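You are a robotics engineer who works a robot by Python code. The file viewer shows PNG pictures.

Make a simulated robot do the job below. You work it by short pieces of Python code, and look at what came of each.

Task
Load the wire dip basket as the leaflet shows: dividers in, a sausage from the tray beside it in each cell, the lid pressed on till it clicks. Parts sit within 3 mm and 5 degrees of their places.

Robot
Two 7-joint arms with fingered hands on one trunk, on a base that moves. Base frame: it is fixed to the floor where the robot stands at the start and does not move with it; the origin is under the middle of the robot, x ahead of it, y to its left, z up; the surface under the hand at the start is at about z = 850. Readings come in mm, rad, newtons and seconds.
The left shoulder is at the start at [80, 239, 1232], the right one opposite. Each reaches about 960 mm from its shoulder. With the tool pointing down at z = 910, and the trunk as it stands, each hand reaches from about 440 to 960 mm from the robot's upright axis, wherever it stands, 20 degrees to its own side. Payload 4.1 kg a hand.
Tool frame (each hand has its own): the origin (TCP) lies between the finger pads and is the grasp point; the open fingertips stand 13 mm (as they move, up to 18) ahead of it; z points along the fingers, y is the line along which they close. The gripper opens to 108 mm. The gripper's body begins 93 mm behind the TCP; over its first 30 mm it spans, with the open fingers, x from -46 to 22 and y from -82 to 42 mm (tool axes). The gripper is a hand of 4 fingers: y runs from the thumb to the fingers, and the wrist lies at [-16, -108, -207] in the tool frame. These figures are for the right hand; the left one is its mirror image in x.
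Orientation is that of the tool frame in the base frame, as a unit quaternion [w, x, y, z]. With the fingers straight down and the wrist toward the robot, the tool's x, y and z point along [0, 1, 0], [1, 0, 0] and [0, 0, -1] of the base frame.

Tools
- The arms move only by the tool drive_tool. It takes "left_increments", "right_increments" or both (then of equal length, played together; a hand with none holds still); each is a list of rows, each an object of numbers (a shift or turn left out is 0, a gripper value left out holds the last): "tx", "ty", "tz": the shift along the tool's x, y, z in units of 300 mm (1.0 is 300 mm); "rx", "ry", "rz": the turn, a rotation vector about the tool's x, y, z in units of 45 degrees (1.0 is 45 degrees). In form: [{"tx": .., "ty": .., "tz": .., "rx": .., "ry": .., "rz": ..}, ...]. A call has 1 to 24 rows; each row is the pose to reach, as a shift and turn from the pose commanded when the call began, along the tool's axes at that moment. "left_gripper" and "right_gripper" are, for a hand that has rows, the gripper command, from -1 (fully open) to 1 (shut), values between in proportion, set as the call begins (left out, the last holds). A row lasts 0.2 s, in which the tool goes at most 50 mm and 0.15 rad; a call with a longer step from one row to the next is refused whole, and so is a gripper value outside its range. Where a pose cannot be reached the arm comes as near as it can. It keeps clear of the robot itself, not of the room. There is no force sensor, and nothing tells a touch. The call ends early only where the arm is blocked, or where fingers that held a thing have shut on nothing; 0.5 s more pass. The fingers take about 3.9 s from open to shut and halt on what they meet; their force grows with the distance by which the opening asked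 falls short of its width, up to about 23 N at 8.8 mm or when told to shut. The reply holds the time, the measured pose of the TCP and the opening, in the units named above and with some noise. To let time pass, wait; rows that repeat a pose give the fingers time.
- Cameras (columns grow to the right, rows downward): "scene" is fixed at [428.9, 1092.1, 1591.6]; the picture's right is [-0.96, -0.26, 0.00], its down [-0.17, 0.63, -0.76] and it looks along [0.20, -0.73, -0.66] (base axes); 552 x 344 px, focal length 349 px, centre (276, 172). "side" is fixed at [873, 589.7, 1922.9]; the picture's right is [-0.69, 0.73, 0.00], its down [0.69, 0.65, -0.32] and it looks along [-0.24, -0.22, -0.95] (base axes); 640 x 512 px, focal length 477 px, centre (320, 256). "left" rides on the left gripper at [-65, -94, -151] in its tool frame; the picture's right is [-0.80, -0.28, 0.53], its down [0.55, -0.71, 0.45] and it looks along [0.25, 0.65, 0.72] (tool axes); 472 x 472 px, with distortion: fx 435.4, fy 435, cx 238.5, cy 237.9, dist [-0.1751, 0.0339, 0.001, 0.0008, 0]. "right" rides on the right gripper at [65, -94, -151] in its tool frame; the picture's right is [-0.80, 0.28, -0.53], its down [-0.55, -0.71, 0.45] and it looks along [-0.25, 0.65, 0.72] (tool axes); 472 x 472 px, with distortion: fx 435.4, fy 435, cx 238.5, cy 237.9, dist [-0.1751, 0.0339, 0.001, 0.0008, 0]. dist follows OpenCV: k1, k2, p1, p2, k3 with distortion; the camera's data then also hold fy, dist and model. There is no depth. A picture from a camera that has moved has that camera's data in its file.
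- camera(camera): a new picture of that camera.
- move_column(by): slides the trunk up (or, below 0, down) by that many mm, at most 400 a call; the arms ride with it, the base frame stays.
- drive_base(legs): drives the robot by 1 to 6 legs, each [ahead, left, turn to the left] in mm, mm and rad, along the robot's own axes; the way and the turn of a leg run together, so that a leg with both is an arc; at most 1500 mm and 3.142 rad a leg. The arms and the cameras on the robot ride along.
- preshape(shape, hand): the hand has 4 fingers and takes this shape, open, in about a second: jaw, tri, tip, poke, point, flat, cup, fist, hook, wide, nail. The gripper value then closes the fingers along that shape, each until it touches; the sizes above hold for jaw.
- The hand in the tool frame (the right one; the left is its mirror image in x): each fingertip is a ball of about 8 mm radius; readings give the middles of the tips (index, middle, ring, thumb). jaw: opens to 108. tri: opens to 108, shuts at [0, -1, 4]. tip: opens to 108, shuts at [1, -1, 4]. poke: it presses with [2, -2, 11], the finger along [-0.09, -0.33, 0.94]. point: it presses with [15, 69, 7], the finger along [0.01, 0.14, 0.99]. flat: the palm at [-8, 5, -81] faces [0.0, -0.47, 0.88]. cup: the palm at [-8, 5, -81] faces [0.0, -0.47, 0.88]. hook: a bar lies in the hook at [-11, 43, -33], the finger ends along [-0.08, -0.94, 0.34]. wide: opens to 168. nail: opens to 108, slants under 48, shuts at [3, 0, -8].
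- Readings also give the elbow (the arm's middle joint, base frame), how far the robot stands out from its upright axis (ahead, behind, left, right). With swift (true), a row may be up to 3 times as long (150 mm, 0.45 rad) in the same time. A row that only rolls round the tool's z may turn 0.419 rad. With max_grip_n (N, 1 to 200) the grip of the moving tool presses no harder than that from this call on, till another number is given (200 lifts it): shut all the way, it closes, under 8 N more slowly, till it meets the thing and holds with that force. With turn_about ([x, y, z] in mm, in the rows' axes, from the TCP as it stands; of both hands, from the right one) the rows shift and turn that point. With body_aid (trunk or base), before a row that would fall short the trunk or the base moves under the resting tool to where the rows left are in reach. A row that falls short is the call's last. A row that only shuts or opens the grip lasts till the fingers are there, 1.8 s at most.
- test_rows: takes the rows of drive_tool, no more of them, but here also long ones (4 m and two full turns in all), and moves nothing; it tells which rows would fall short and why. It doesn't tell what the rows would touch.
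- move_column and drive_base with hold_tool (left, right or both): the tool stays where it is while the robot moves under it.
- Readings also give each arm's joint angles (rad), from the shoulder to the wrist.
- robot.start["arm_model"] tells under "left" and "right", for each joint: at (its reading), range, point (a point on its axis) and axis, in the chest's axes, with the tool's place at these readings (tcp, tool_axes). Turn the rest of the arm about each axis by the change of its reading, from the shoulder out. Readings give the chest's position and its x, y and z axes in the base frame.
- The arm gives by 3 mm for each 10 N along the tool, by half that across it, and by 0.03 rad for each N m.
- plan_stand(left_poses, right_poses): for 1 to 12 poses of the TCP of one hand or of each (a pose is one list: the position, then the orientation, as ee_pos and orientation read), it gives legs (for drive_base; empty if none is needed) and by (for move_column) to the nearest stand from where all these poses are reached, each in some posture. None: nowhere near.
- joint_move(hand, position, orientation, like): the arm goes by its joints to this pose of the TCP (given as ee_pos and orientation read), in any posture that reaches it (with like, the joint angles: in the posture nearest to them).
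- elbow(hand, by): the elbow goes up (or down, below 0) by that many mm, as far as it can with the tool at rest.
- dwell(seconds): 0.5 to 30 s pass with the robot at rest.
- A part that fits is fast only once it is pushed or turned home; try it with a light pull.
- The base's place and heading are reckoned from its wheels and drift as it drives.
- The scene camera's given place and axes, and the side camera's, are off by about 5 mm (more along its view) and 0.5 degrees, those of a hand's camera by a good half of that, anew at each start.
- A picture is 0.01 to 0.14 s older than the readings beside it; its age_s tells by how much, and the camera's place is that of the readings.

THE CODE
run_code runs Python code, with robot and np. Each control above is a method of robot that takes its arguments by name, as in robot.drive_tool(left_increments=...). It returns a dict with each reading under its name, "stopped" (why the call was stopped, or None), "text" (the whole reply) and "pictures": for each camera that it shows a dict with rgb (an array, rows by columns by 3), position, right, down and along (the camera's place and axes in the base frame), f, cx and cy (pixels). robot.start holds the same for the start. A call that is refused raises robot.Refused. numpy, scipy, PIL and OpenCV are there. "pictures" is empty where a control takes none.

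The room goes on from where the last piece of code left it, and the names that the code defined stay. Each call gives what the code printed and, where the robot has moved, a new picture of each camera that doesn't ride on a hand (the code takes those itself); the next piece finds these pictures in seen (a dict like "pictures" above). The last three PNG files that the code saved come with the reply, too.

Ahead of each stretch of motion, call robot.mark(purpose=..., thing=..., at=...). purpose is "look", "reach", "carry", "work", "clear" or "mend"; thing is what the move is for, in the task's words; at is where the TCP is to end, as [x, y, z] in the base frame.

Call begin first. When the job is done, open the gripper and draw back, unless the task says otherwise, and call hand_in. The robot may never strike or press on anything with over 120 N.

Request:
begin()

```text
The code runs in /workdir/runs/start0.
time: 0.0
left_ee_pos: [548.3, 405.3, 1131.8]
left_orientation: [0.0, 0.707, 0.708, -0.001]
left_grip_width: 107.3
left_shape: jaw
left_fingertips: [[-9.3, 60.8, 4.1], [9.4, 61.5, 4.0], [28.4, 61.2, -0.5], [7.8, -61.5, 1.9]]
left_joint angles: [0.463, 1.37, -0.072, 2.288, 1.197, -1.532, 0.843]
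left_elbow: [193.5, 602.5, 1185.2]
right_ee_pos: [577.4, -78.9, 1160.3]
right_orientation: [0.0, 0.708, 0.707, -0.001]
right_grip_width: 107.8
right_shape: jaw
right_fingertips: [[8.7, 61.5, 3.8], [-10.1, 62.5, 4.2], [-28.3, 62.0, 0.6], [-7.3, -61.4, 1.1]]
right_joint angles: [1.391, 0.82, -0.757, 1.913, -2.065, 1.819, -1.97]
right_elbow: [435.9, -409.1, 1257.9]
trunk travel left (down, up): [-737.0, 203.0]
robot x, y, heading: [-0.9, -2.3, 0.003]
stands out: [660.0, 289.0, 685.0, 485.0]
chest position: [4.7, 2.2, 1229.6]
chest axes: [[1.0, 0.0, -0.0038], [0.0, 1.0, -0.0012], [0.0038, 0.0012, 1.0]]
at 0 s; pictures: scene, side
```

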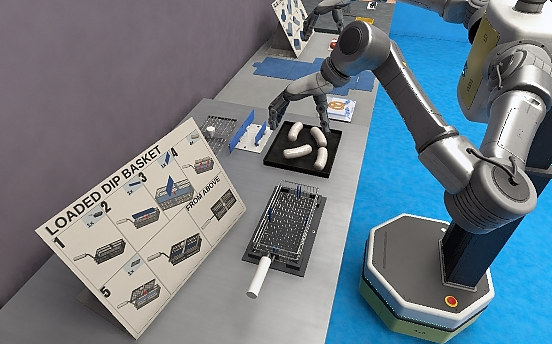

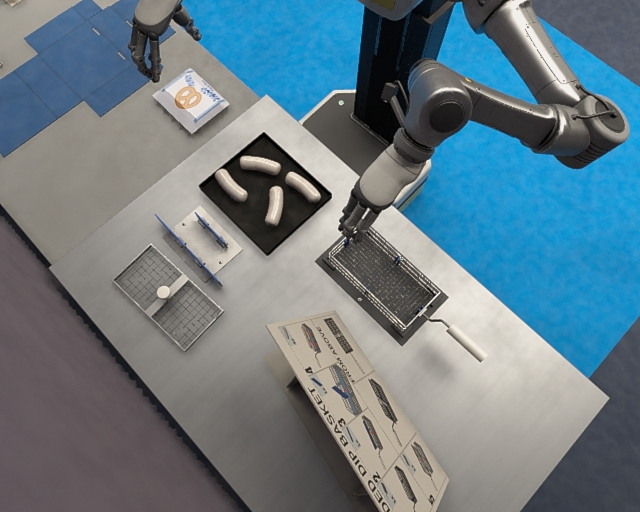

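```python
from PIL import Image
import cv2, json
print(robot.start.keys())
print(robot.start["arm_model"])
P={}
for c in ["scene","side","left","right"]:
    r=robot.camera(camera=c)
    P[c]=r["pictures"][c]
    print(c,{k:v for k,v in P[c].items() if k!='rgb'})
def save(img,name,box=None,s=1):
    im=Image.fromarray(np.asarray(img).astype(np.uint8))
    if box: im=im.crop(box)
    if s!=1: im=im.resize((int(im.width*s),int(im.height*s)),Image.BICUBIC)
    im.save(name)
save(P['scene']['rgb'],'a.png',(20,100,260,344),5)
save(P['left']['rgb'],'b.png',None,2)
save(P['right']['rgb'],'c.png',None,2)
```

```text
dict_keys(['stopped', 'text', 'time', 'left_ee_pos', 'left_orientation', 'left_grip_width', 'left_shape', 'left_fingertips', 'left_joint angles', 'left_elbow', 'right_ee_pos', 'right_orientation', 'right_grip_width', 'right_shape', 'right_fingertips', 'right_joint angles', 'right_elbow', 'trunk travel left (down, up)', 'robot x, y, heading', 'stands out', 'chest position', 'chest axes', 'pictures', 'arm_model'])
{'left': {'at': [0.46164, 1.37061, -0.07121, 2.28865, 1.19747, -1.53292, 0.84247], 'range': [[-1.15192, 2.96706], [-0.40143, 2.56563], [-2.56563, 2.56563], [0.03491, 2.51327], [-2.86234, 2.86234], [-2.00713, 2.00713], [-3.00197, 3.00197]], 'point': [[65.4, 164.2, 0.7], [75.0, 237.1, 3.0], [99.6, 348.0, -14.1], [186.0, 602.1, -42.5], [268.5, 543.1, 0.9], [431.0, 418.9, 114.1], [464.3, 418.9, 70.3]], 'axis': [[0.0011, -0.955, -0.2967], [0.8937, -0.1322, 0.4288], [-0.2142, -0.9654, 0.149], [0.3297, -0.215, -0.9193], [-0.5516, 0.7464, -0.3724], [-0.5931, -0.6649, -0.454], [-0.607, -0.0012, 0.7947]], 'slides': [False, False, False, False, False, False, False], 'tcp': [540.5, 403.0, -92.2], 'tool_axes': [[0.0001, 1.0, 0.0016], [1.0, -0.0001, 0.0065], [0.0065, 0.0016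, -1.0]]}, 'right': {'at': [1.39173, 0.82013, -0.75677, 1.91323, -2.06542, 1.81898, -1.9696], 'range': [[-1.15192, 2.96706], [-0.40143, 2.56563], [-2.56563, 2.56563], [0.03491, 2.51327], [-2.86234, 2.86234], [-2.00713, 2.00713], [-3.00197, 3.00197]], 'point': [[65.4, -167.1, 0.4], [86.7, -235.5, 17.4], [184.8, -295.2, 17.6], [428.2, -410.7, 32.4], [474.4, -323.8, 82.1], [460.3, -98.1, 141.2], [493.6, -98.0, 97.5]], 'axis': [[-0.0011, -0.9557, 0.2944], [-0.1746, -0.2897, -0.9411], [0.8539, -0.5205, 0.0018], [-0.2367, -0.3852, 0.892], [0.1499, 0.8926, 0.4252], [-0.7326, 0.3891, -0.5585], [0.6068, 0.0015, -0.7949]], 'slides': [False, False, False, False, False, False, False], 'tcp': [569.8, -81.5, -65.1], 'tool_axes': [[-0.0003, 1.0, 0.0017], [1.0, 0.0003, 0.0062], [0.0062, 0.0017, -1.0]]}}
scene {'position': array([ 428.9, 1092.1, 1591.6]), 'right': array([-0.9646, -0.2637,  0.    ]), 'down': array([-0.1728,  0.6321, -0.7554]), 'along': array([ 0.1992, -0.7287, -0.6553]), 'f': 349.2, 'cx': 276.0, 'cy': 172.0, 'age_s': 0.023}
side {'position': array([ 873. ,  589.7, 1922.9]), 'right': array([-0.6859,  0.7277,  0.    ]), 'down': array([ 0.6886,  0.649 , -0.3234]), 'along': array([-0.2353, -0.2218, -0.9463]), 'f': 477.0, 'cx': 320.0, 'cy': 256.0, 'age_s': 0.056}
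left {'position': array([ 455.8,  339.6, 1283.5]), 'right': array([-0.2821, -0.798 , -0.5326]), 'down': array([-0.707 ,  0.5482, -0.4468]), 'along': array([ 0.6485,  0.2505, -0.7188]), 'f': 435.4, 'cx': 238.5, 'cy': 237.9, 'fy': 435.0, 'dist': array([-0.1751,  0.0339,  0.001 ,  0.0008,  0.    ]), 'model': 'radial', 'age_s': 0.025}
right {'position': array([ 485.5,  -14.8, 1310.5]), 'right': array([ 0.2827, -0.797 ,  0.5337]), 'down': array([-0.7073, -0.549 , -0.4452]), 'along': array([ 0.6479, -0.2517, -0.7189]), 'f': 435.4, 'cx': 238.5, 'cy': 237.9, 'fy': 435.0, 'dist': array([-0.1751,  0.0339,  0.001 ,  0.0008,  0.    ]), 'model': 'radial', 'age_s': 0.045}
at 0 s; pictures: a.png, b.png, c.png
```

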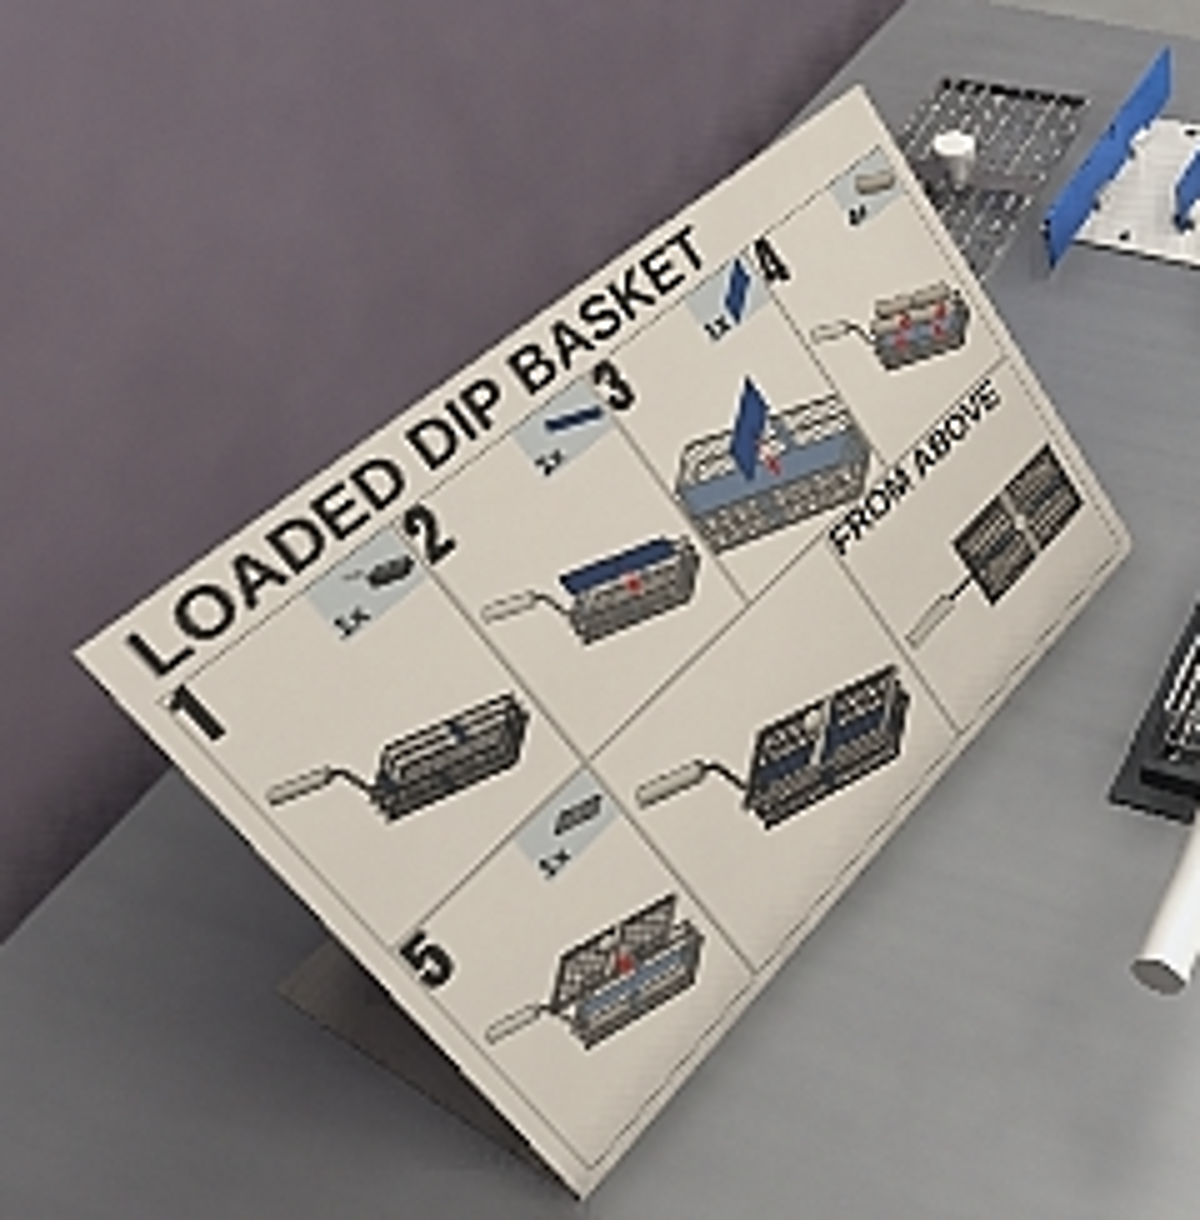

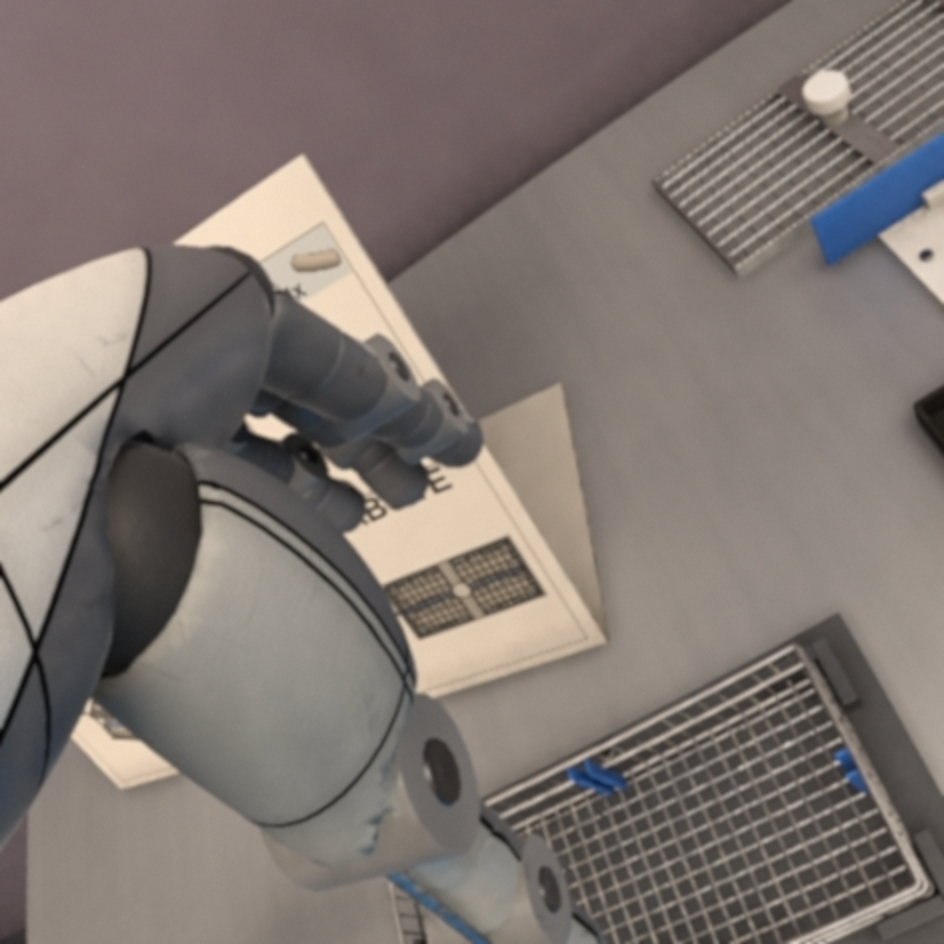

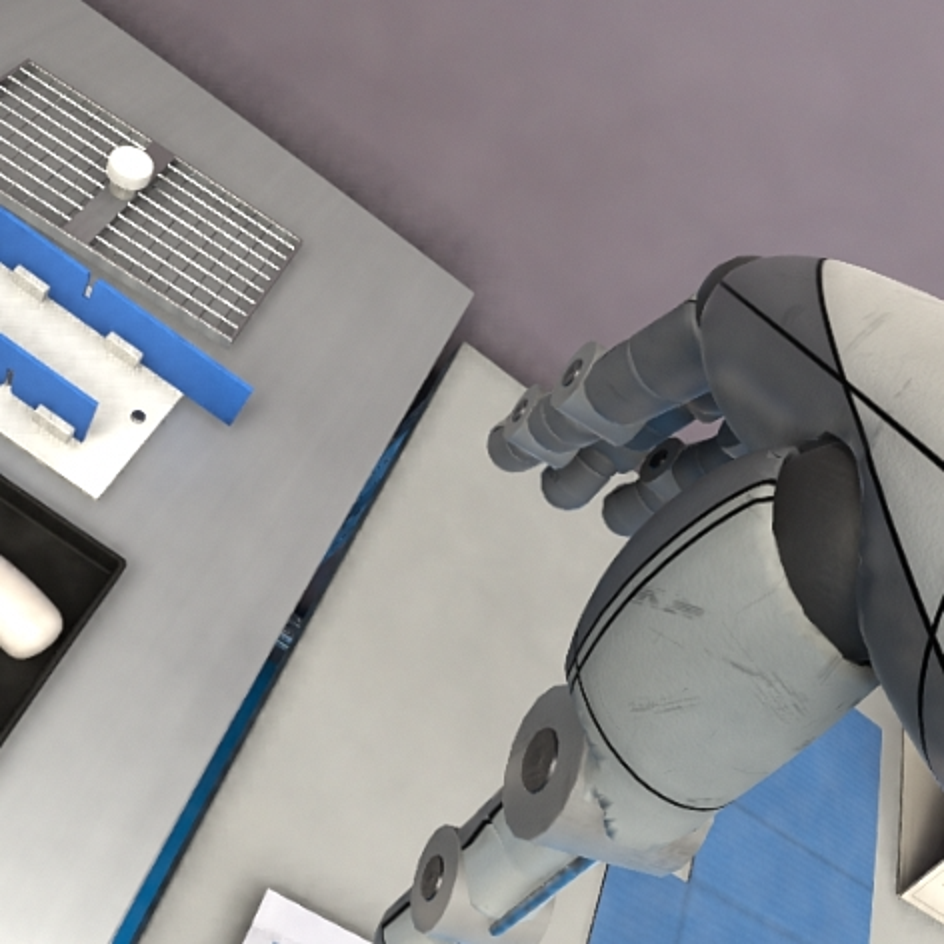

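```python
def grab(c,n=8):
    ims=[];ps=[]
    for i in range(n):
        r=robot.camera(camera=c); p=r["pictures"][c]
        ims.append(np.asarray(p['rgb']).astype(np.float32)); ps.append(p)
    p=dict(ps[-1]); p['rgb']=np.mean(ims,0)
    for k in ['position','right','down','along']:
        p[k]=np.mean([q[k] for q in ps],0)
    return p
P0={c:grab(c,8) for c in ["scene","side","left","right"]}
r=robot.camera(camera='side'); print(r['text'])
save(P0['side']['rgb'],'a.png',(300,210,500,380),6)
save(P0['side']['rgb'],'b.png',(100,180,270,360),6)
save(P0['scene']['rgb'],'c.png',(180,90,360,310),5)
```

```text
taken
at 0 s; pictures: a.png, b.png, c.png
```

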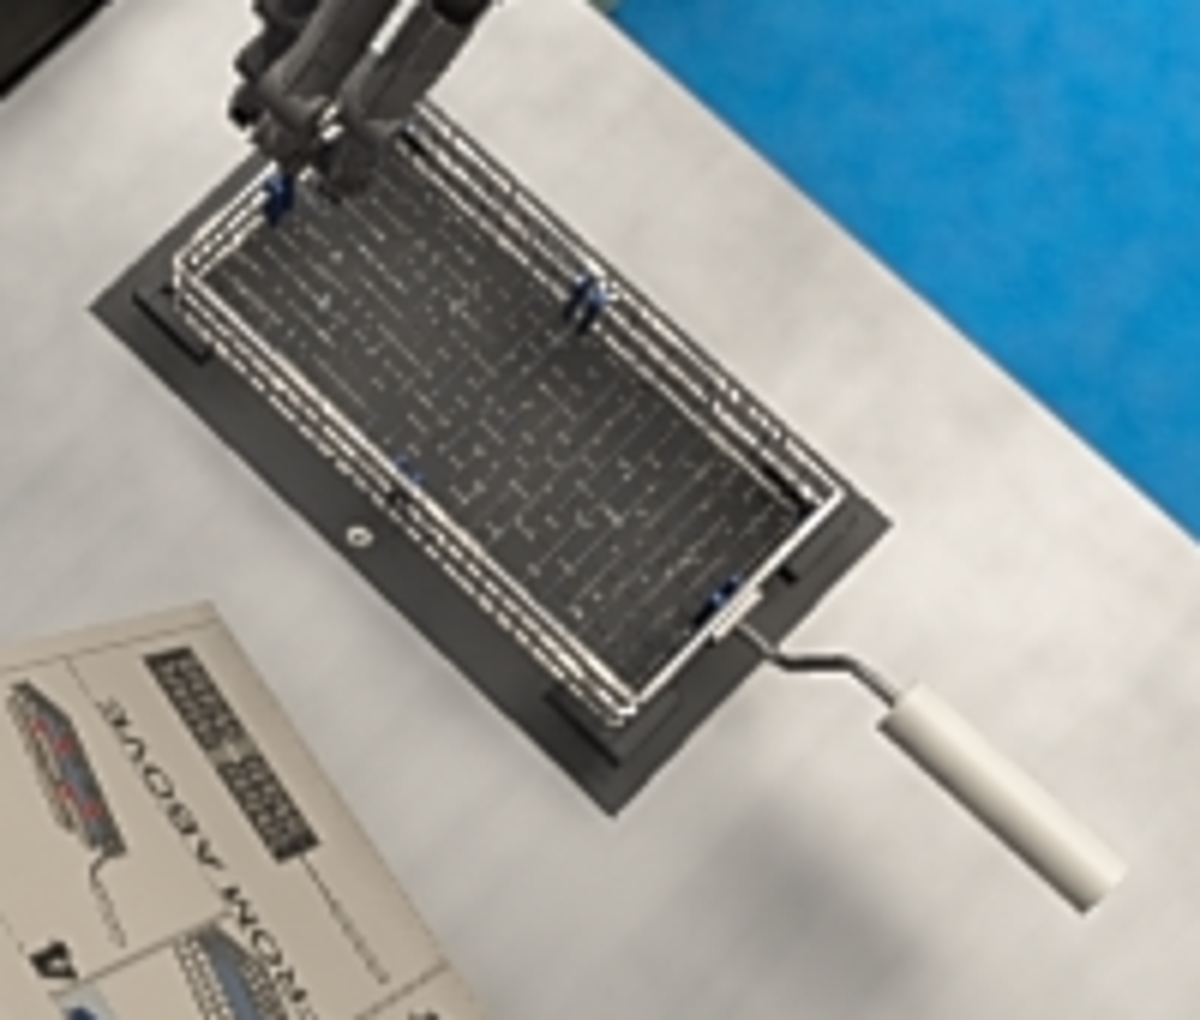

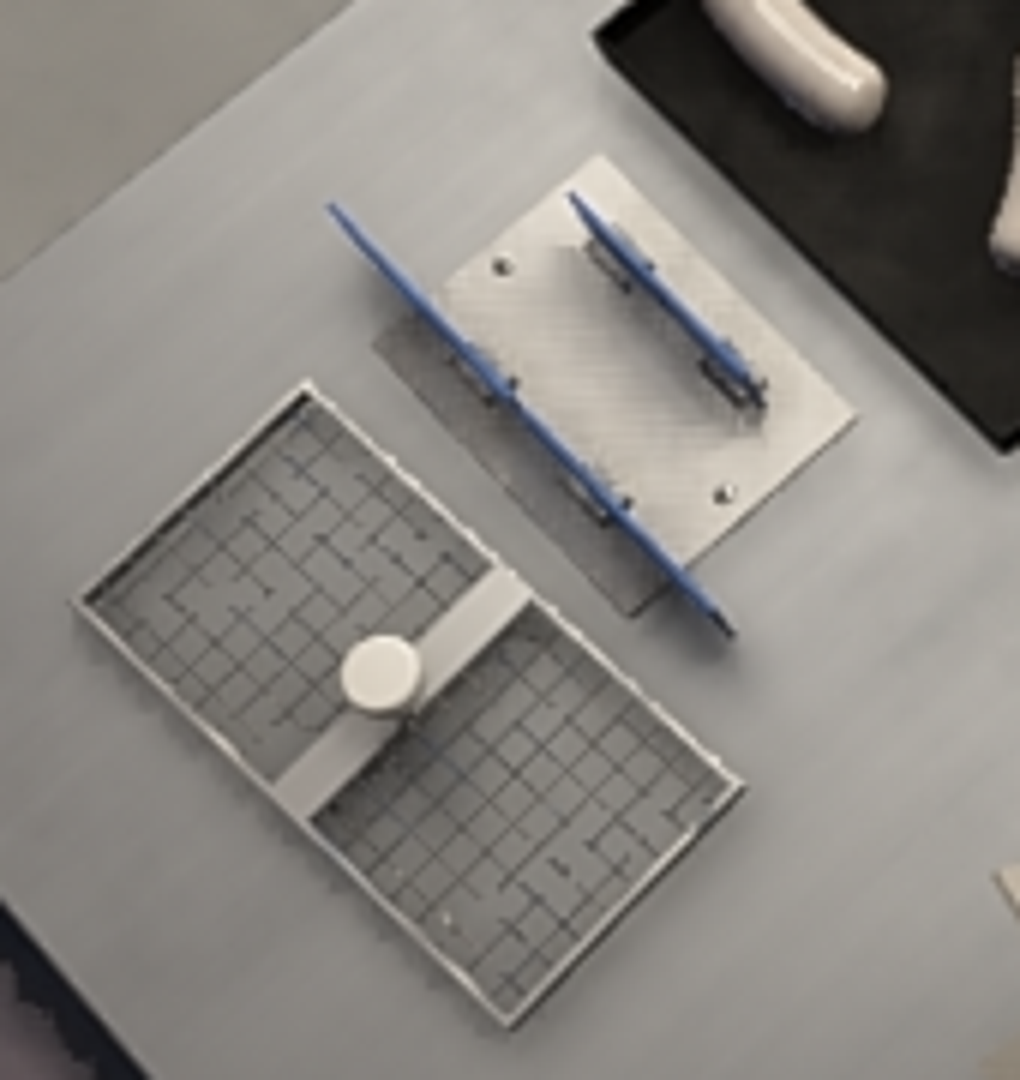

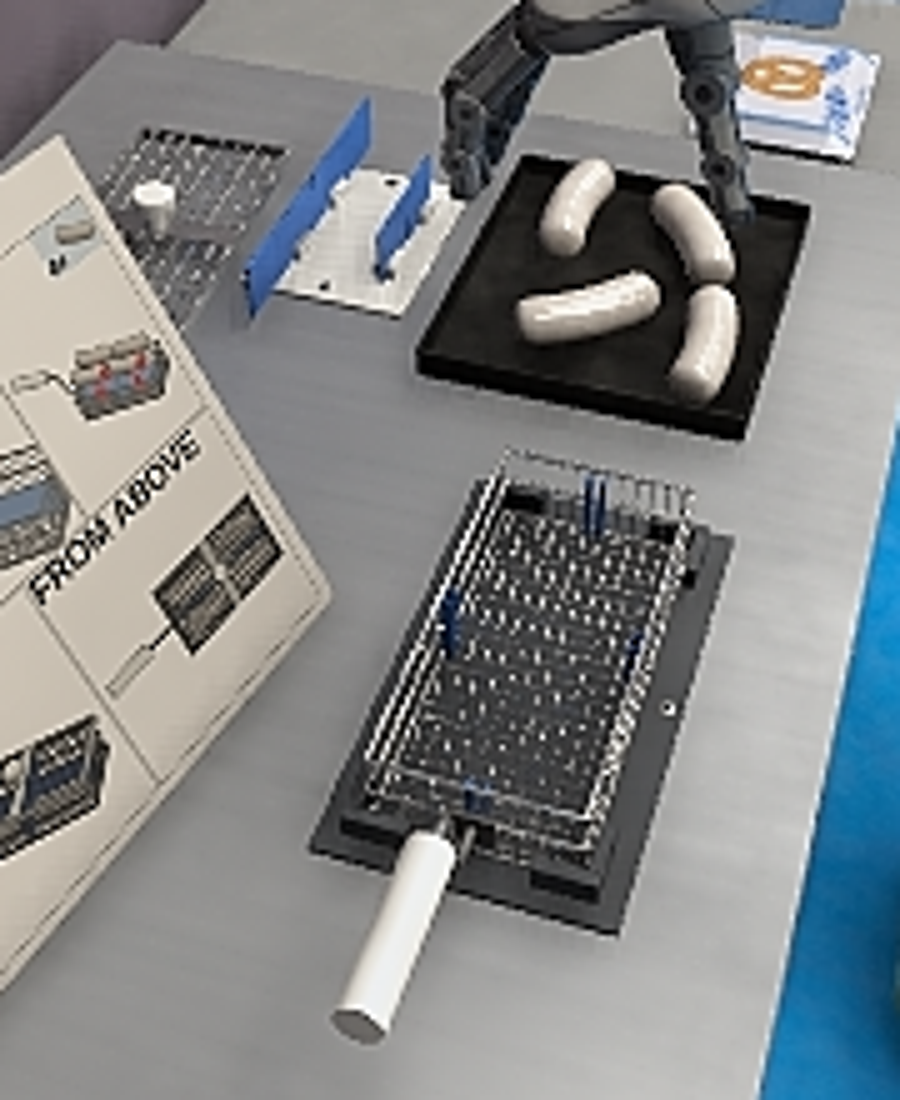

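```python
from PIL import ImageDraw
from scipy.spatial.transform import Rotation as Rot
from scipy.optimize import least_squares
def camR(p):
    R=np.array([p['right'],p['down'],p['along']],float)
    u,s,vt=np.linalg.svd(R); return u@vt
def camK(p): return np.array([[p['f'],0,p['cx']],[0,p.get('fy',p['f']),p['cy']],[0,0,1.]])
def proj(p,X):
    X=np.atleast_2d(np.asarray(X,float))
    Y=(X-p['position'])@camR(p).T
    x=Y[:,0]/Y[:,2];y=Y[:,1]/Y[:,2]
    if 'dist' in p:
        k1,k2,p1,p2,k3=p['dist']; r2=x*x+y*y; k=1+k1*r2+k2*r2*r2+k3*r2**3
        x,y=x*k+2*p1*x*y+p2*(r2+2*x*x), y*k+p1*(r2+2*y*y)+2*p2*x*y
    return np.c_[x*p['f']+p['cx'],y*p.get('fy',p['f'])+p['cy']]
def ray(p,uv):
    uv=np.asarray(uv,float).reshape(1,1,2)
    xy=cv2.undistortPointsIter(uv,camK(p),np.array(p.get('dist',np.zeros(5)),float),None,None,(3,50,1e-9))[0,0]
    d=camR(p).T@np.array([xy[0],xy[1],1]); return d/np.linalg.norm(d)
def onz(p,uv,z):
    d=ray(p,uv); return p['position']+d*(z-p['position'][2])/d[2]
def tri(obs):
    A=np.zeros((3,3));b=np.zeros(3)
    for p,uv in obs:
        d=ray(p,uv);M=np.eye(3)-np.outer(d,d);A+=M;b+=M@p['position']
    X=np.linalg.solve(A,b)
    return X,[np.round(proj(p,X)[0]-uv,1) for p,uv in obs]
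def crop(p,name,box,s,pts=None,step=10,gamma=1.0,lines=None):
    # pixel coordinates: continuous, pixel i covers [i,i+1)
    img=np.asarray(p['rgb']).astype(np.float32)
    img=255*(img/255)**gamma
    im=Image.fromarray(np.clip(img,0,255).astype(np.uint8)).crop(box)
    im=im.resize((int(im.width*s),int(im.height*s)),Image.BICUBIC)
    d=ImageDraw.Draw(im)
    if step:
        for u in range(-(-box[0]//step)*step,box[2],step):
            d.line([((u-box[0])*s,0),((u-box[0])*s,8)],fill=(255,255,0)); d.text(((u-box[0])*s+2,8),str(u),fill=(255,0,0))
        for v in range(-(-box[1]//step)*step,box[3],step):
            d.line([(0,(v-box[1])*s),(8,(v-box[1])*s)],fill=(255,255,0)); d.text((10,(v-box[1])*s-5),str(v),fill=(255,0,0))
    if pts is not None:
        for u,v in proj(p,pts):
            x=(u-box[0])*s;y=(v-box[1])*s; d.ellipse([x-2,y-2,x+2,y+2],outline=(255,0,0))
    if lines is not None:
        for a,b in lines:
            q=proj(p,np.linspace(a,b,20)); q=(q-box[:2])*s
            d.line([tuple(x) for x in q],fill=(0,255,0),width=1)
    if name: im.save(name)
    return im
np.set_printoptions(precision=2,suppress=True,linewidth=150)
# leaflet
src=np.float32([[20+75/5,100+652/5],[20+862/5,100+85/5],[20+1133/5,100+545/5],[20+582/5,100+1198/5]])-0.5
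H=cv2.getPerspectiveTransform(src,np.float32([[0,0],[1400,0],[1400,1000],[0,1000]]))
save(np.clip(cv2.warpPerspective(P0['scene']['rgb'],H,(1400,1000),flags=cv2.INTER_CUBIC),0,255),'a.png')
crop(P0['right'],'b.png',(0,20,170,260),5)
crop(P0['left'],'c.png',(220,290,472,472),5)
```

```text
at 0 s; pictures: a.png, b.png, c.png
```

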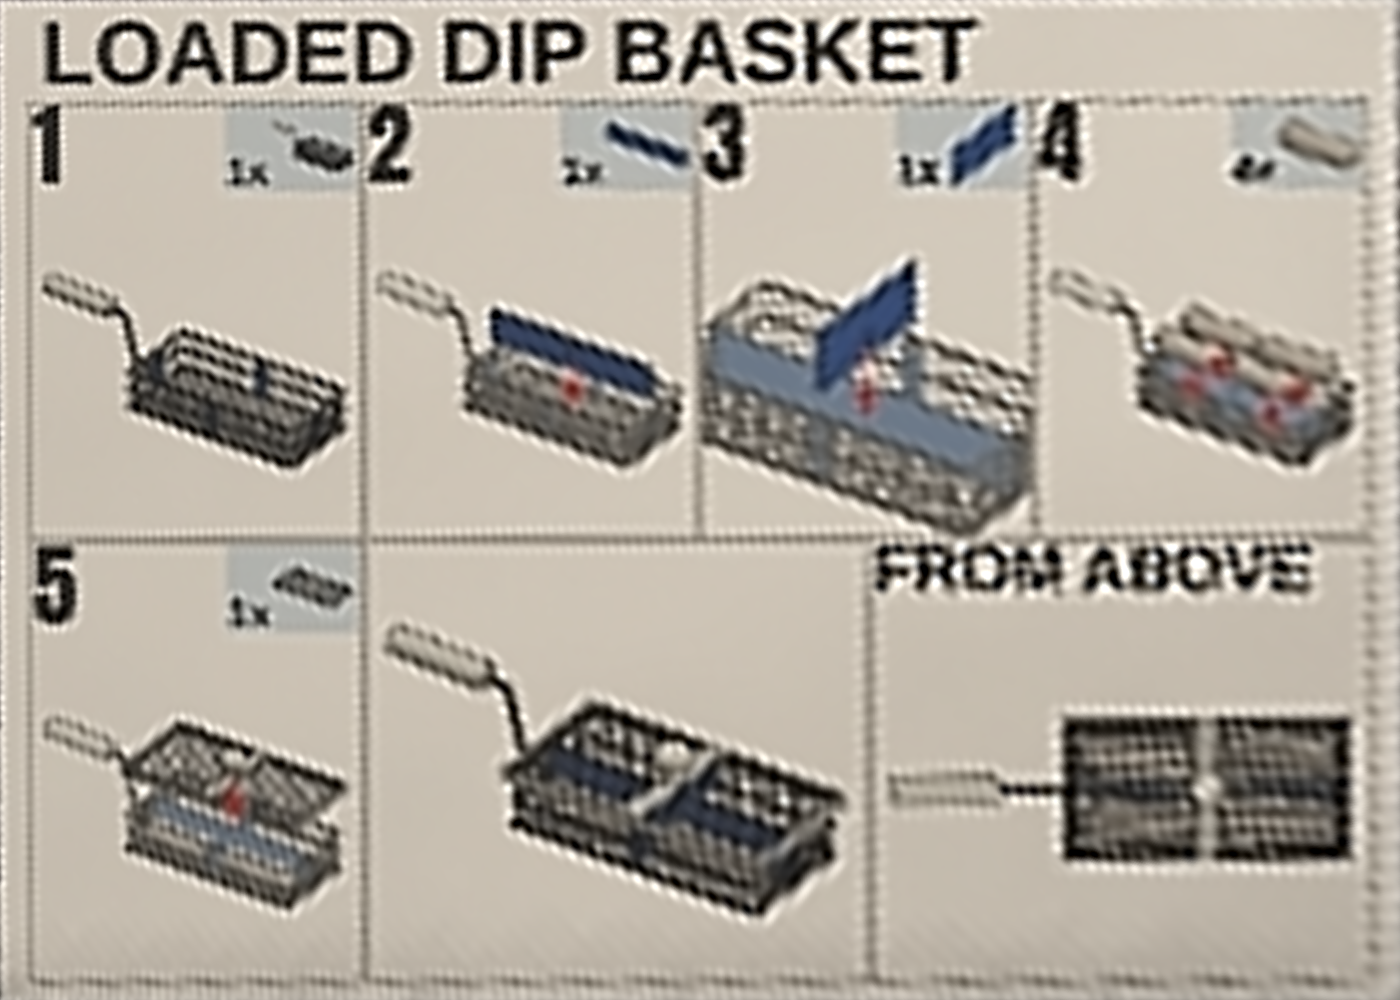

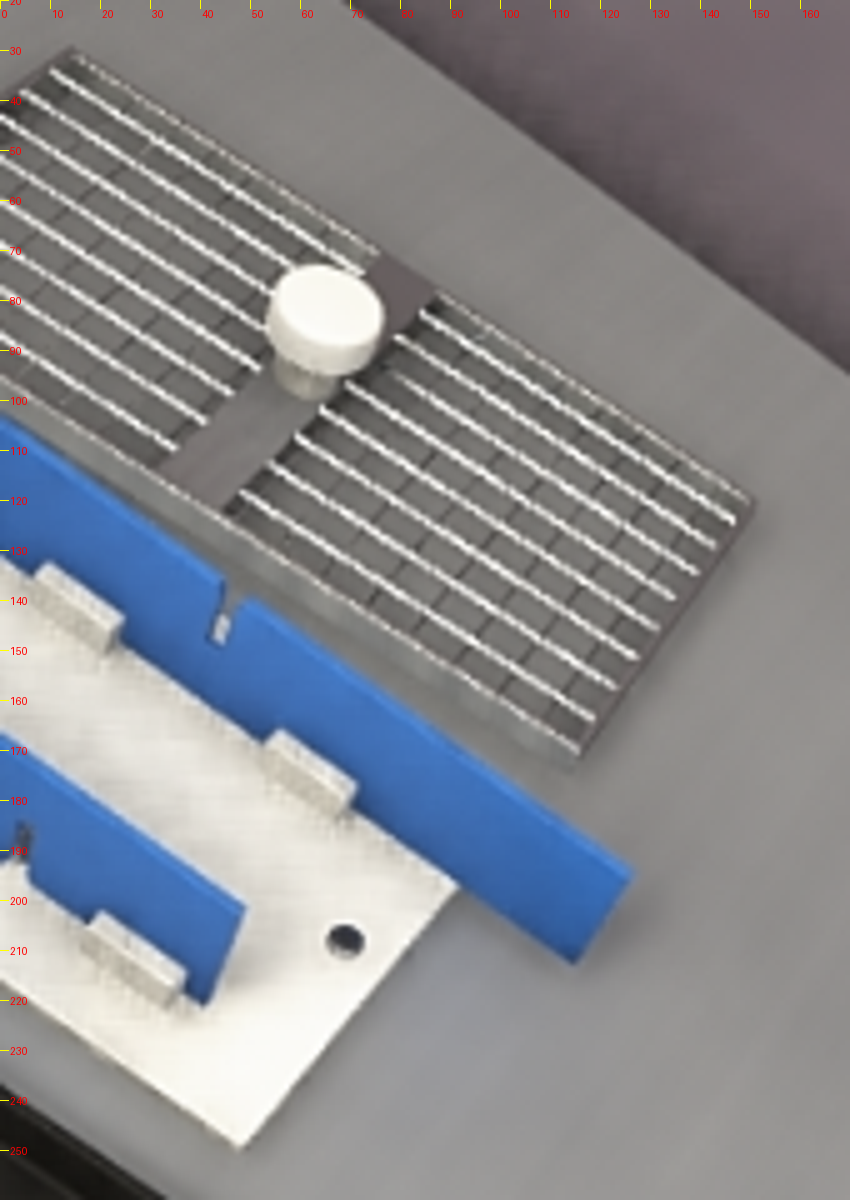

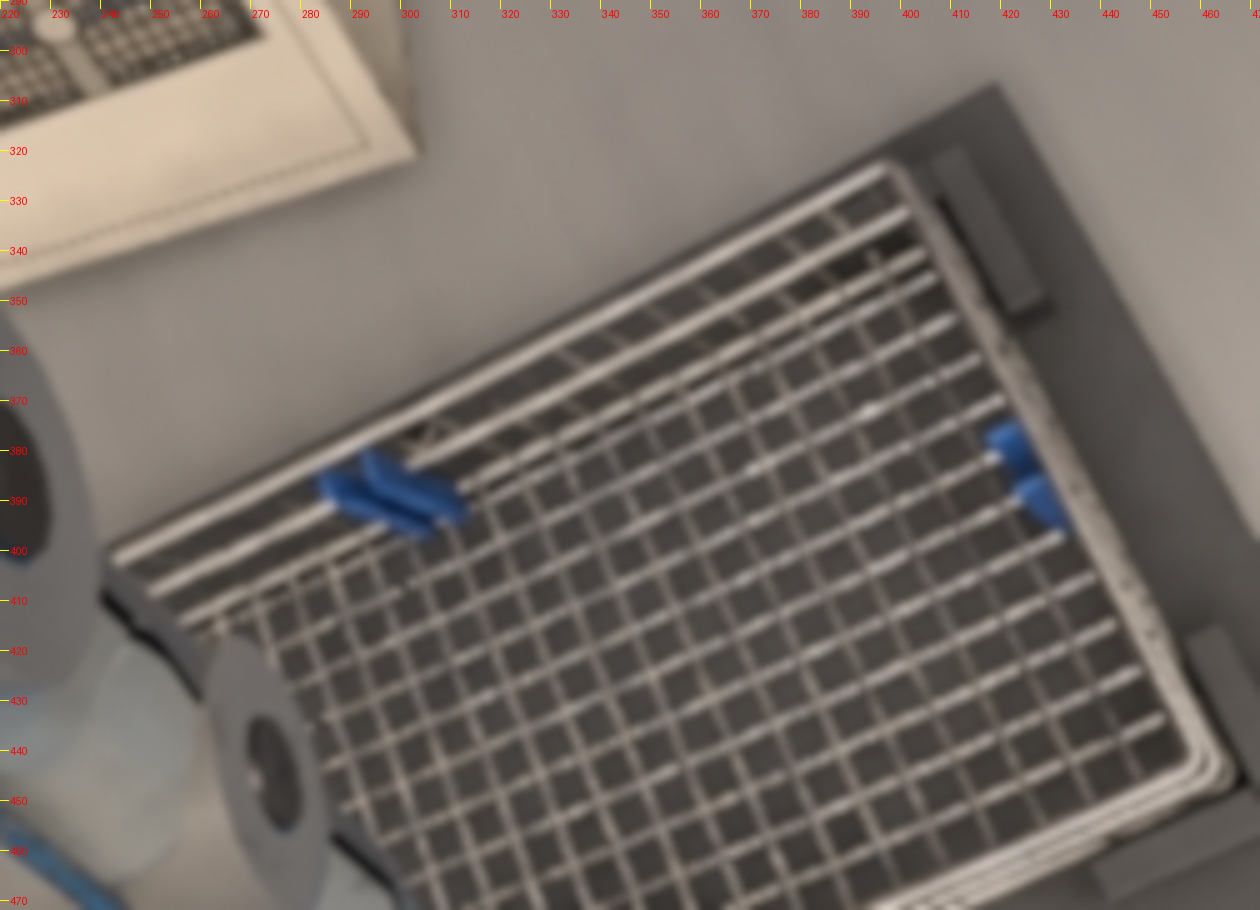

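```python
crop(P0['left'],'a.png',(310,0,472,240),5)
crop(P0['right'],'b.png',(0,120,260,472),3)
crop(P0['side'],'c.png',(180,80,350,270),6)
```

```text
at 0 s; pictures: a.png, b.png, c.png
```

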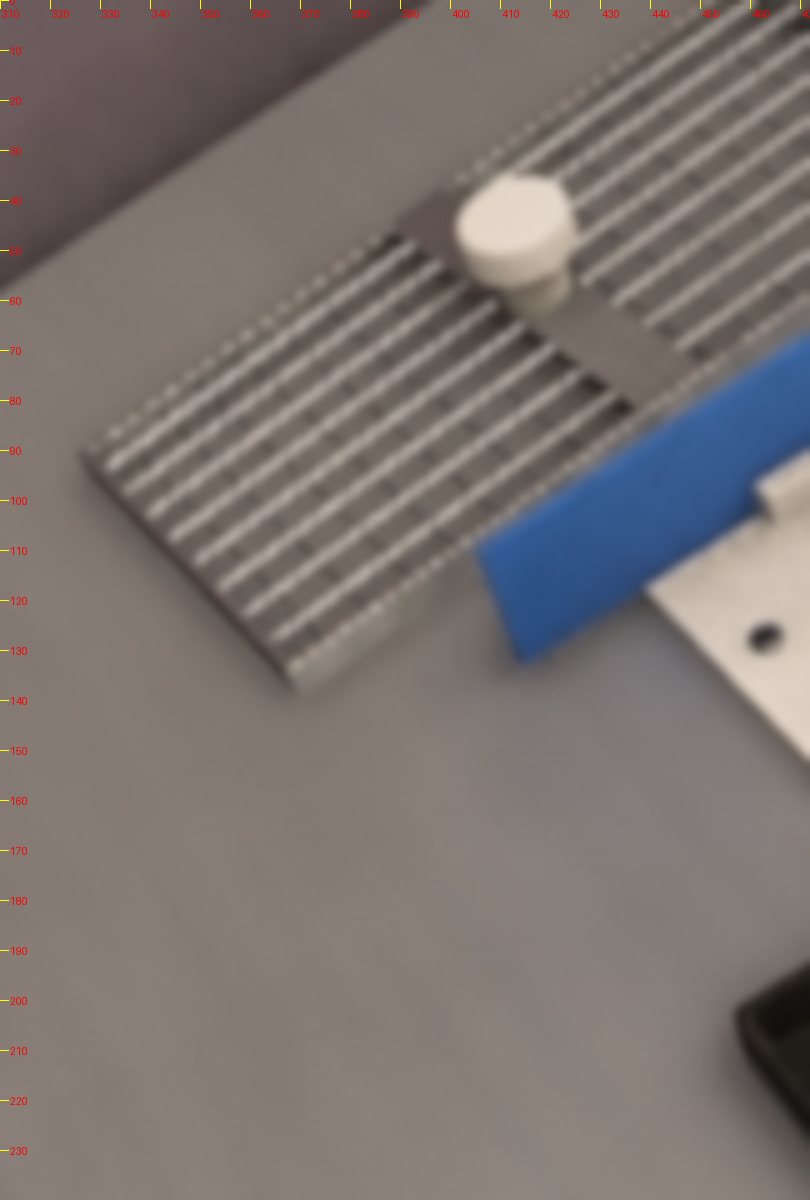

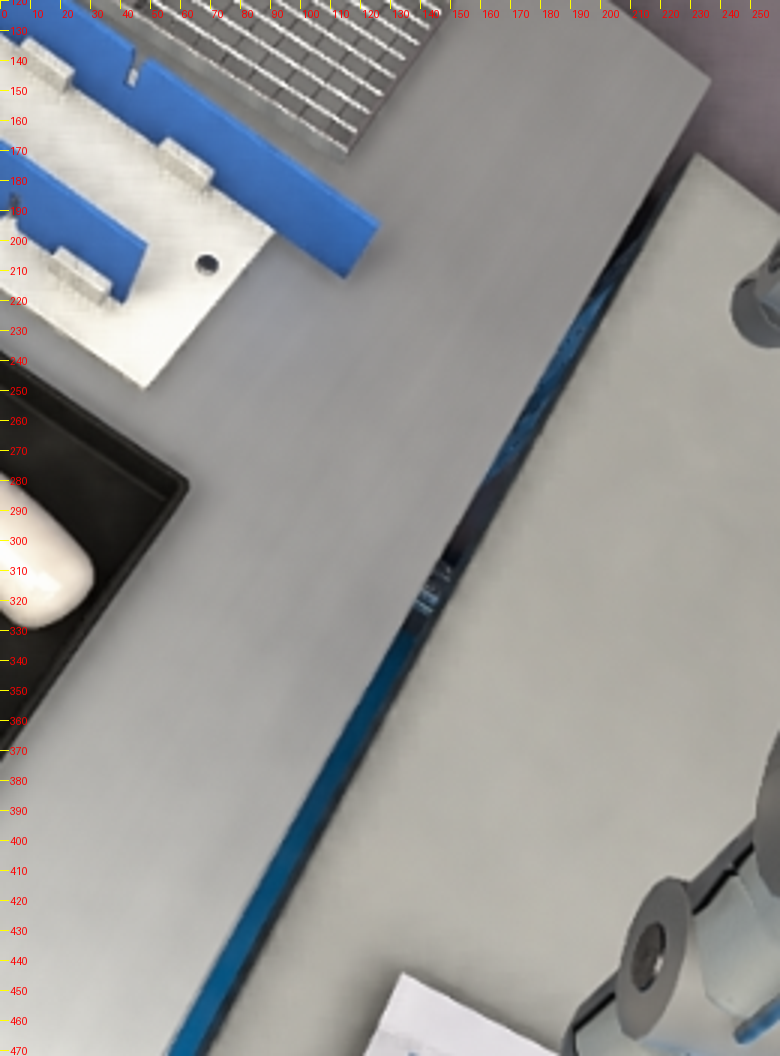

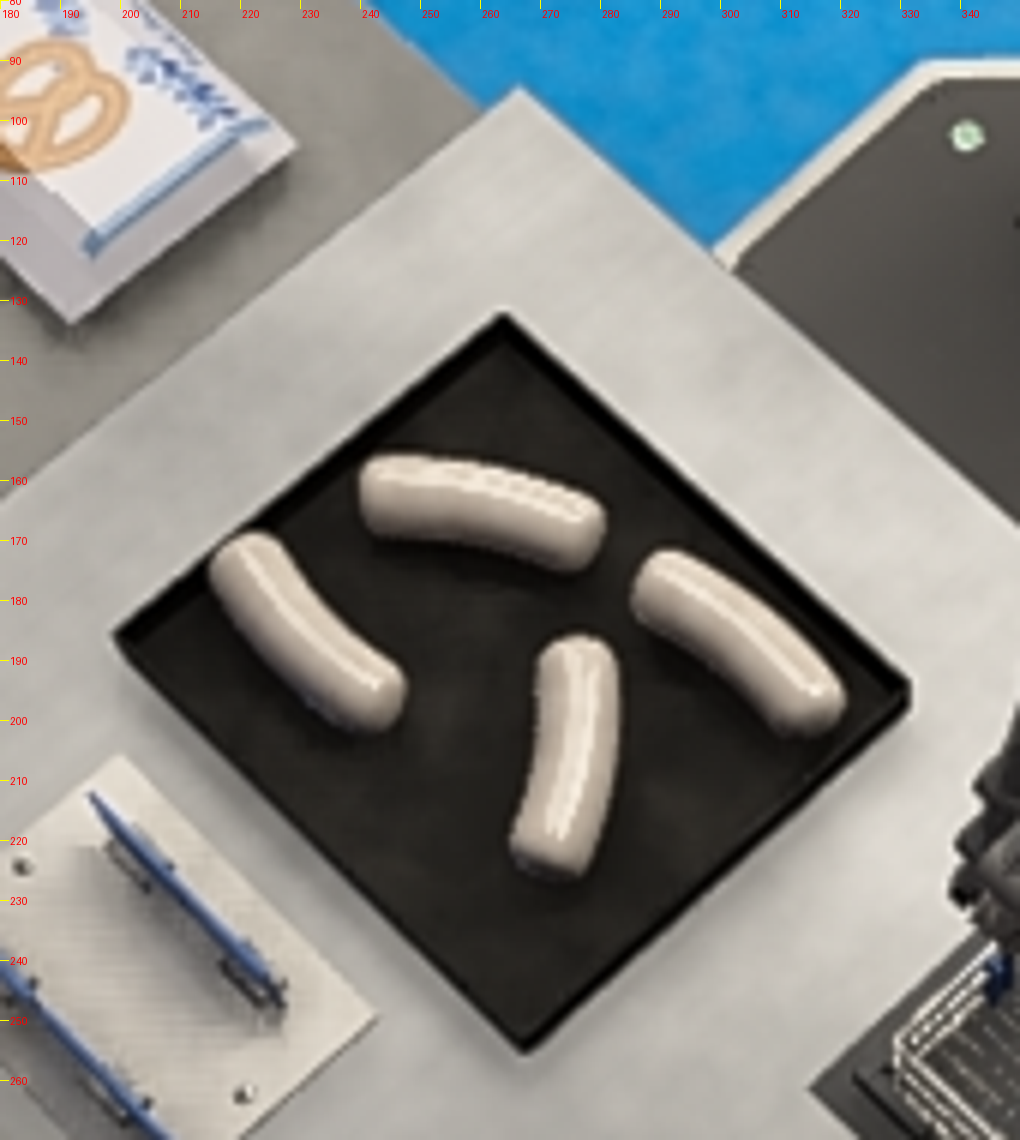

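```python
OBS={
 'knob':{'side':(163.3,292.0),'right':(65,81),'left':(412.6,42.8),'scene':(210.6,128.4)},
 'Ltop-':{'side':(155,214.2),'right':(126,195.4),'scene':(253.6,109.4)},
 'Ltop+':{'side':(219.7,283.3),'left':(405.4,109.8),'scene':(229.2,143.6)},
 'Stop-':{'side':(195,212),'right':(48.6,201.6),'scene':(265.8,121.2)},
 'rackn-':{'side':(200,205.5),'right':(48.6,249.6)},
 'rackn+':{'side':(243,249.3),'scene':(260,153.2)},
 'scr-':{'side':(183.8,224.3),'right':(69,208.2),'scene':(257.8,126.6)},
 'scr+':{'side':(220.8,262.2),'left':(463,127.4),'scene':(245,147.2)},
 'lidn-':{'side':(151.2,243.5),'right':(116.4,171)},
 'lidn+':{'side':(224.2,310.5),'left':(368,134.4)},
 'lidf+':{'side':(185,351),'left':(326,90.4),'right':(15,29.6)},
 'lidf-':{'side':(112.3,280),'right':(151.4,120)},
 'trayf-':{'side':(198.5,186),'right':(63.3,281.7),'scene':(284.4,121)},
 'trayn-':{'side':(263.8,131.8),'scene':(342.2,131)},
 'trayf+':{'side':(267.3,255.7),'left':(457,202.4),'scene':(263.2,160.4)},
 'trayn+':{'side':(331.8,194.3),'scene':(329.2,174)},
 'matf-':{'side':(315,261.3),'left':(419.6,306.4),'scene':(275.6,186.2)},
 'matf+':{'side':(402.2,346.2),'scene':(241.6,260.2)},
 'matn+':{'side':(448.8,297),'scene':(303.8,277.2)},
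 'leafb':{'side':(335.5,310.2),'scene':(246.2,209),'left':(304,321)},
 'leaft':{'side':(266,324.5),'scene':(192.2,116.8),'left':(152,76.5)},
 'tabf-':{'side':(49,266),'right':(237,147),'scene':(204,98)},
}
def adj(p,d):
    q=dict(p); R=camR(p)
    q['position']=p['position']+R.T@d[:3]
    R2=Rot.from_rotvec(d[3:]).as_matrix().T@R
    q['right'],q['down'],q['along']=R2
    return q
cams=['scene','side','left','right']
SIG={'scene':[4,4,7]+[0.007]*3,'side':[4,4,7]+[0.007]*3,'left':[2,2,3]+[0.004]*3,'right':[2,2,3]+[0.004]*3}
VIEWS={c:(c,P0[c]) for c in cams}
def bundle(OBS,zprior={}):
    names=list(OBS)
    X0=[tri([(VIEWS[c][1],uv) for c,uv in OBS[n].items()])[0] for n in names]
    def res(x):
        D={c:x[6*i:6*i+6] for i,c in enumerate(cams)}
        V={k:adj(p,D[c]) for k,(c,p) in VIEWS.items()}
        r=[D[c]/SIG[c] for c in cams]
        X=x[24:].reshape(-1,3)
        for n,Xi in zip(names,X):
            for c,uv in OBS[n].items(): r.append((proj(V[c],Xi)[0]-uv)/0.6)
            if n in zprior: r.append([(Xi[2]-zprior[n][0])/zprior[n][1]])
        return np.concatenate(r)
    s=least_squares(res,np.r_[np.zeros(24),np.ravel(X0)],loss='soft_l1',x_scale=np.r_[np.tile([1,1,1,.002,.002,.002],4),np.ones(3*len(names))])
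    D={c:s.x[6*i:6*i+6] for i,c in enumerate(cams)}
    X=dict(zip(names,s.x[24:].reshape(-1,3)))
    V={k:adj(p,D[c]) for k,(c,p) in VIEWS.items()}
    for c in cams: print(c,D[c][:3],np.degrees(D[c][3:]))
    for n in names: print(n,X[n],{c:tuple(np.round(proj(V[c],X[n])[0]-uv,1).tolist()) for c,uv in OBS[n].items()})
    return D,X,V
D,X,V=bundle(OBS,{'tabf-':(850,3)})
```

```text
scene [1.89 1.43 0.35] [-0.08  0.18 -0.43]
side [-1.06  0.3  -2.72] [-0.16 -0.22  0.01]
left [ 0.47 -0.43  3.74] [0.   0.04 0.11]
right [-0.08 -0.05 -3.68] [ 0.07 -0.07  0.03]
knob [923.75 148.92 887.32] {'side': (0.6, -0.1), 'right': (0.4, -0.1), 'left': (-0.1, 0.0), 'scene': (0.0, 0.3)}
Ltop- [814.16  -6.87 894.8 ] {'side': (0.1, -0.1), 'right': (0.0, 0.0), 'scene': (-0.1, 0.0)}
Ltop+ [823.42 224.73 894.81] {'side': (-0.7, -1.3), 'left': (-0.2, 0.2), 'scene': (-0.1, 0.1)}
Stop- [746.35  58.16 895.86] {'side': (-0.1, 0.1), 'right': (-0.1, 0.1), 'scene': (-0.2, -0.4)}
rackn- [720.56  31.47 852.3 ] {'side': (-0.0, -0.0), 'right': (-0.0, 0.0)}
rackn+ [726.79 191.15 850.52] {'side': (-0.0, 0.0), 'scene': (0.0, -0.0)}
scr- [781.36  41.45 853.77] {'side': (0.1, 0.2), 'right': (0.1, -0.0), 'scene': (0.3, -0.0)}
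scr+ [785.55 178.99 854.84] {'side': (0.3, 0.3), 'left': (0.1, -0.2), 'scene': (-0.0, 0.1)}
lidn- [868.39  22.84 857.85] {'side': (-0.3, -0.1), 'right': (-0.2, 0.0)}
lidn+ [859.3  270.18 858.9 ] {'side': (0.0, 0.0), 'left': (0.0, -0.0)}
lidf+ [982.26 272.78 858.52] {'side': (-0.6, 0.1), 'left': (0.3, 0.0), 'right': (-0.4, -0.1)}
lidf- [988.74  28.18 860.23] {'side': (-0.1, -0.0), 'right': (-0.1, 0.0)}
trayf- [689.91  -2.72 867.29] {'side': (-0.0, 0.0), 'right': (0.0, -0.0), 'scene': (0.1, 0.1)}
trayn- [471.01   4.49 867.99] {'side': (0.0, -0.1), 'scene': (-0.1, 0.0)}
trayf+ [699.   247.07 867.53] {'side': (-0.4, -1.5), 'left': (-0.2, 0.1), 'scene': (-0.3, 0.2)}
trayn+ [480.09 251.49 865.56] {'side': (0.0, -0.1), 'scene': (-0.1, 0.1)}
matf- [630.69 338.26 852.8 ] {'side': (0.2, 0.0), 'left': (0.1, -0.1), 'scene': (-0.1, 0.0)}
matf+ [641.29 616.84 848.49] {'side': (-0.0, 0.2), 'scene': (0.2, -0.1)}
matn+ [481.1  622.14 848.89] {'side': (-0.0, 0.1), 'scene': (0.1, -0.1)}
leafb [684.6  453.21 853.59] {'side': (-0.1, 0.2), 'scene': (0.5, 0.0), 'left': (-0.0, -0.1)}
leaft [ 830.14  416.9  1114.15] {'side': (0.3, 0.0), 'scene': (-0.2, -0.0), 'left': (0.1, -0.1)}
tabf- [1071.23 -111.35  850.4 ] {'side': (0.3, 0.6), 'right': (0.2, 0.1), 'scene': (0.1, -0.5)}
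at 0 s; pictures: none, as the robot has not moved
```

```python
def ortho(p,z,xr,yr,s=4,name=None,gamma=1.0,step=20,pts=None):
    # image: up = +x, left = +y
    xs=xr[1]-(np.arange(int((xr[1]-xr[0])*s))+.5)/s; ys=yr[1]-(np.arange(int((yr[1]-yr[0])*s))+.5)/s
    XX,YY=np.meshgrid(xs,ys,indexing='ij')
    uv=proj(p,np.c_[XX.ravel(),YY.ravel(),np.full(XX.size,z)])-0.5
    im=cv2.remap(np.asarray(p['rgb'],np.float32),uv[:,0].reshape(XX.shape).astype(np.float32),uv[:,1].reshape(XX.shape).astype(np.float32),cv2.INTER_CUBIC)
    im=255*(np.clip(im,0,255)/255)**gamma
    im=Image.fromarray(im.astype(np.uint8)); d=ImageDraw.Draw(im)
    for x in range(-(-int(xr[0])//step)*step,int(xr[1]),step):
        d.line([(0,(xr[1]-x)*s),(8,(xr[1]-x)*s)],fill=(255,255,0)); d.text((10,(xr[1]-x)*s-5),str(x),fill=(255,0,0))
    for y in range(-(-int(yr[0])//step)*step,int(yr[1]),step):
        d.line([((yr[1]-y)*s,0),((yr[1]-y)*s,8)],fill=(255,255,0)); d.text(((yr[1]-y)*s+2,8),str(y),fill=(255,0,0))
    if pts is not None:
        for q in pts:
            u=(yr[1]-q[1])*s; v=(xr[1]-q[0])*s; d.ellipse([u-2,v-2,u+2,v+2],outline=(255,0,0))
    if name: im.save(name)
    return im
ortho(V['side'],905,(460,660),(330,630),4,'a.png')
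ortho(V['left'],905,(460,660),(330,630),4,'b.png')
ortho(V['scene'],905,(460,660),(330,630),4,'c.png')
```

```text
at 0 s; pictures: a.png, b.png, c.png
```

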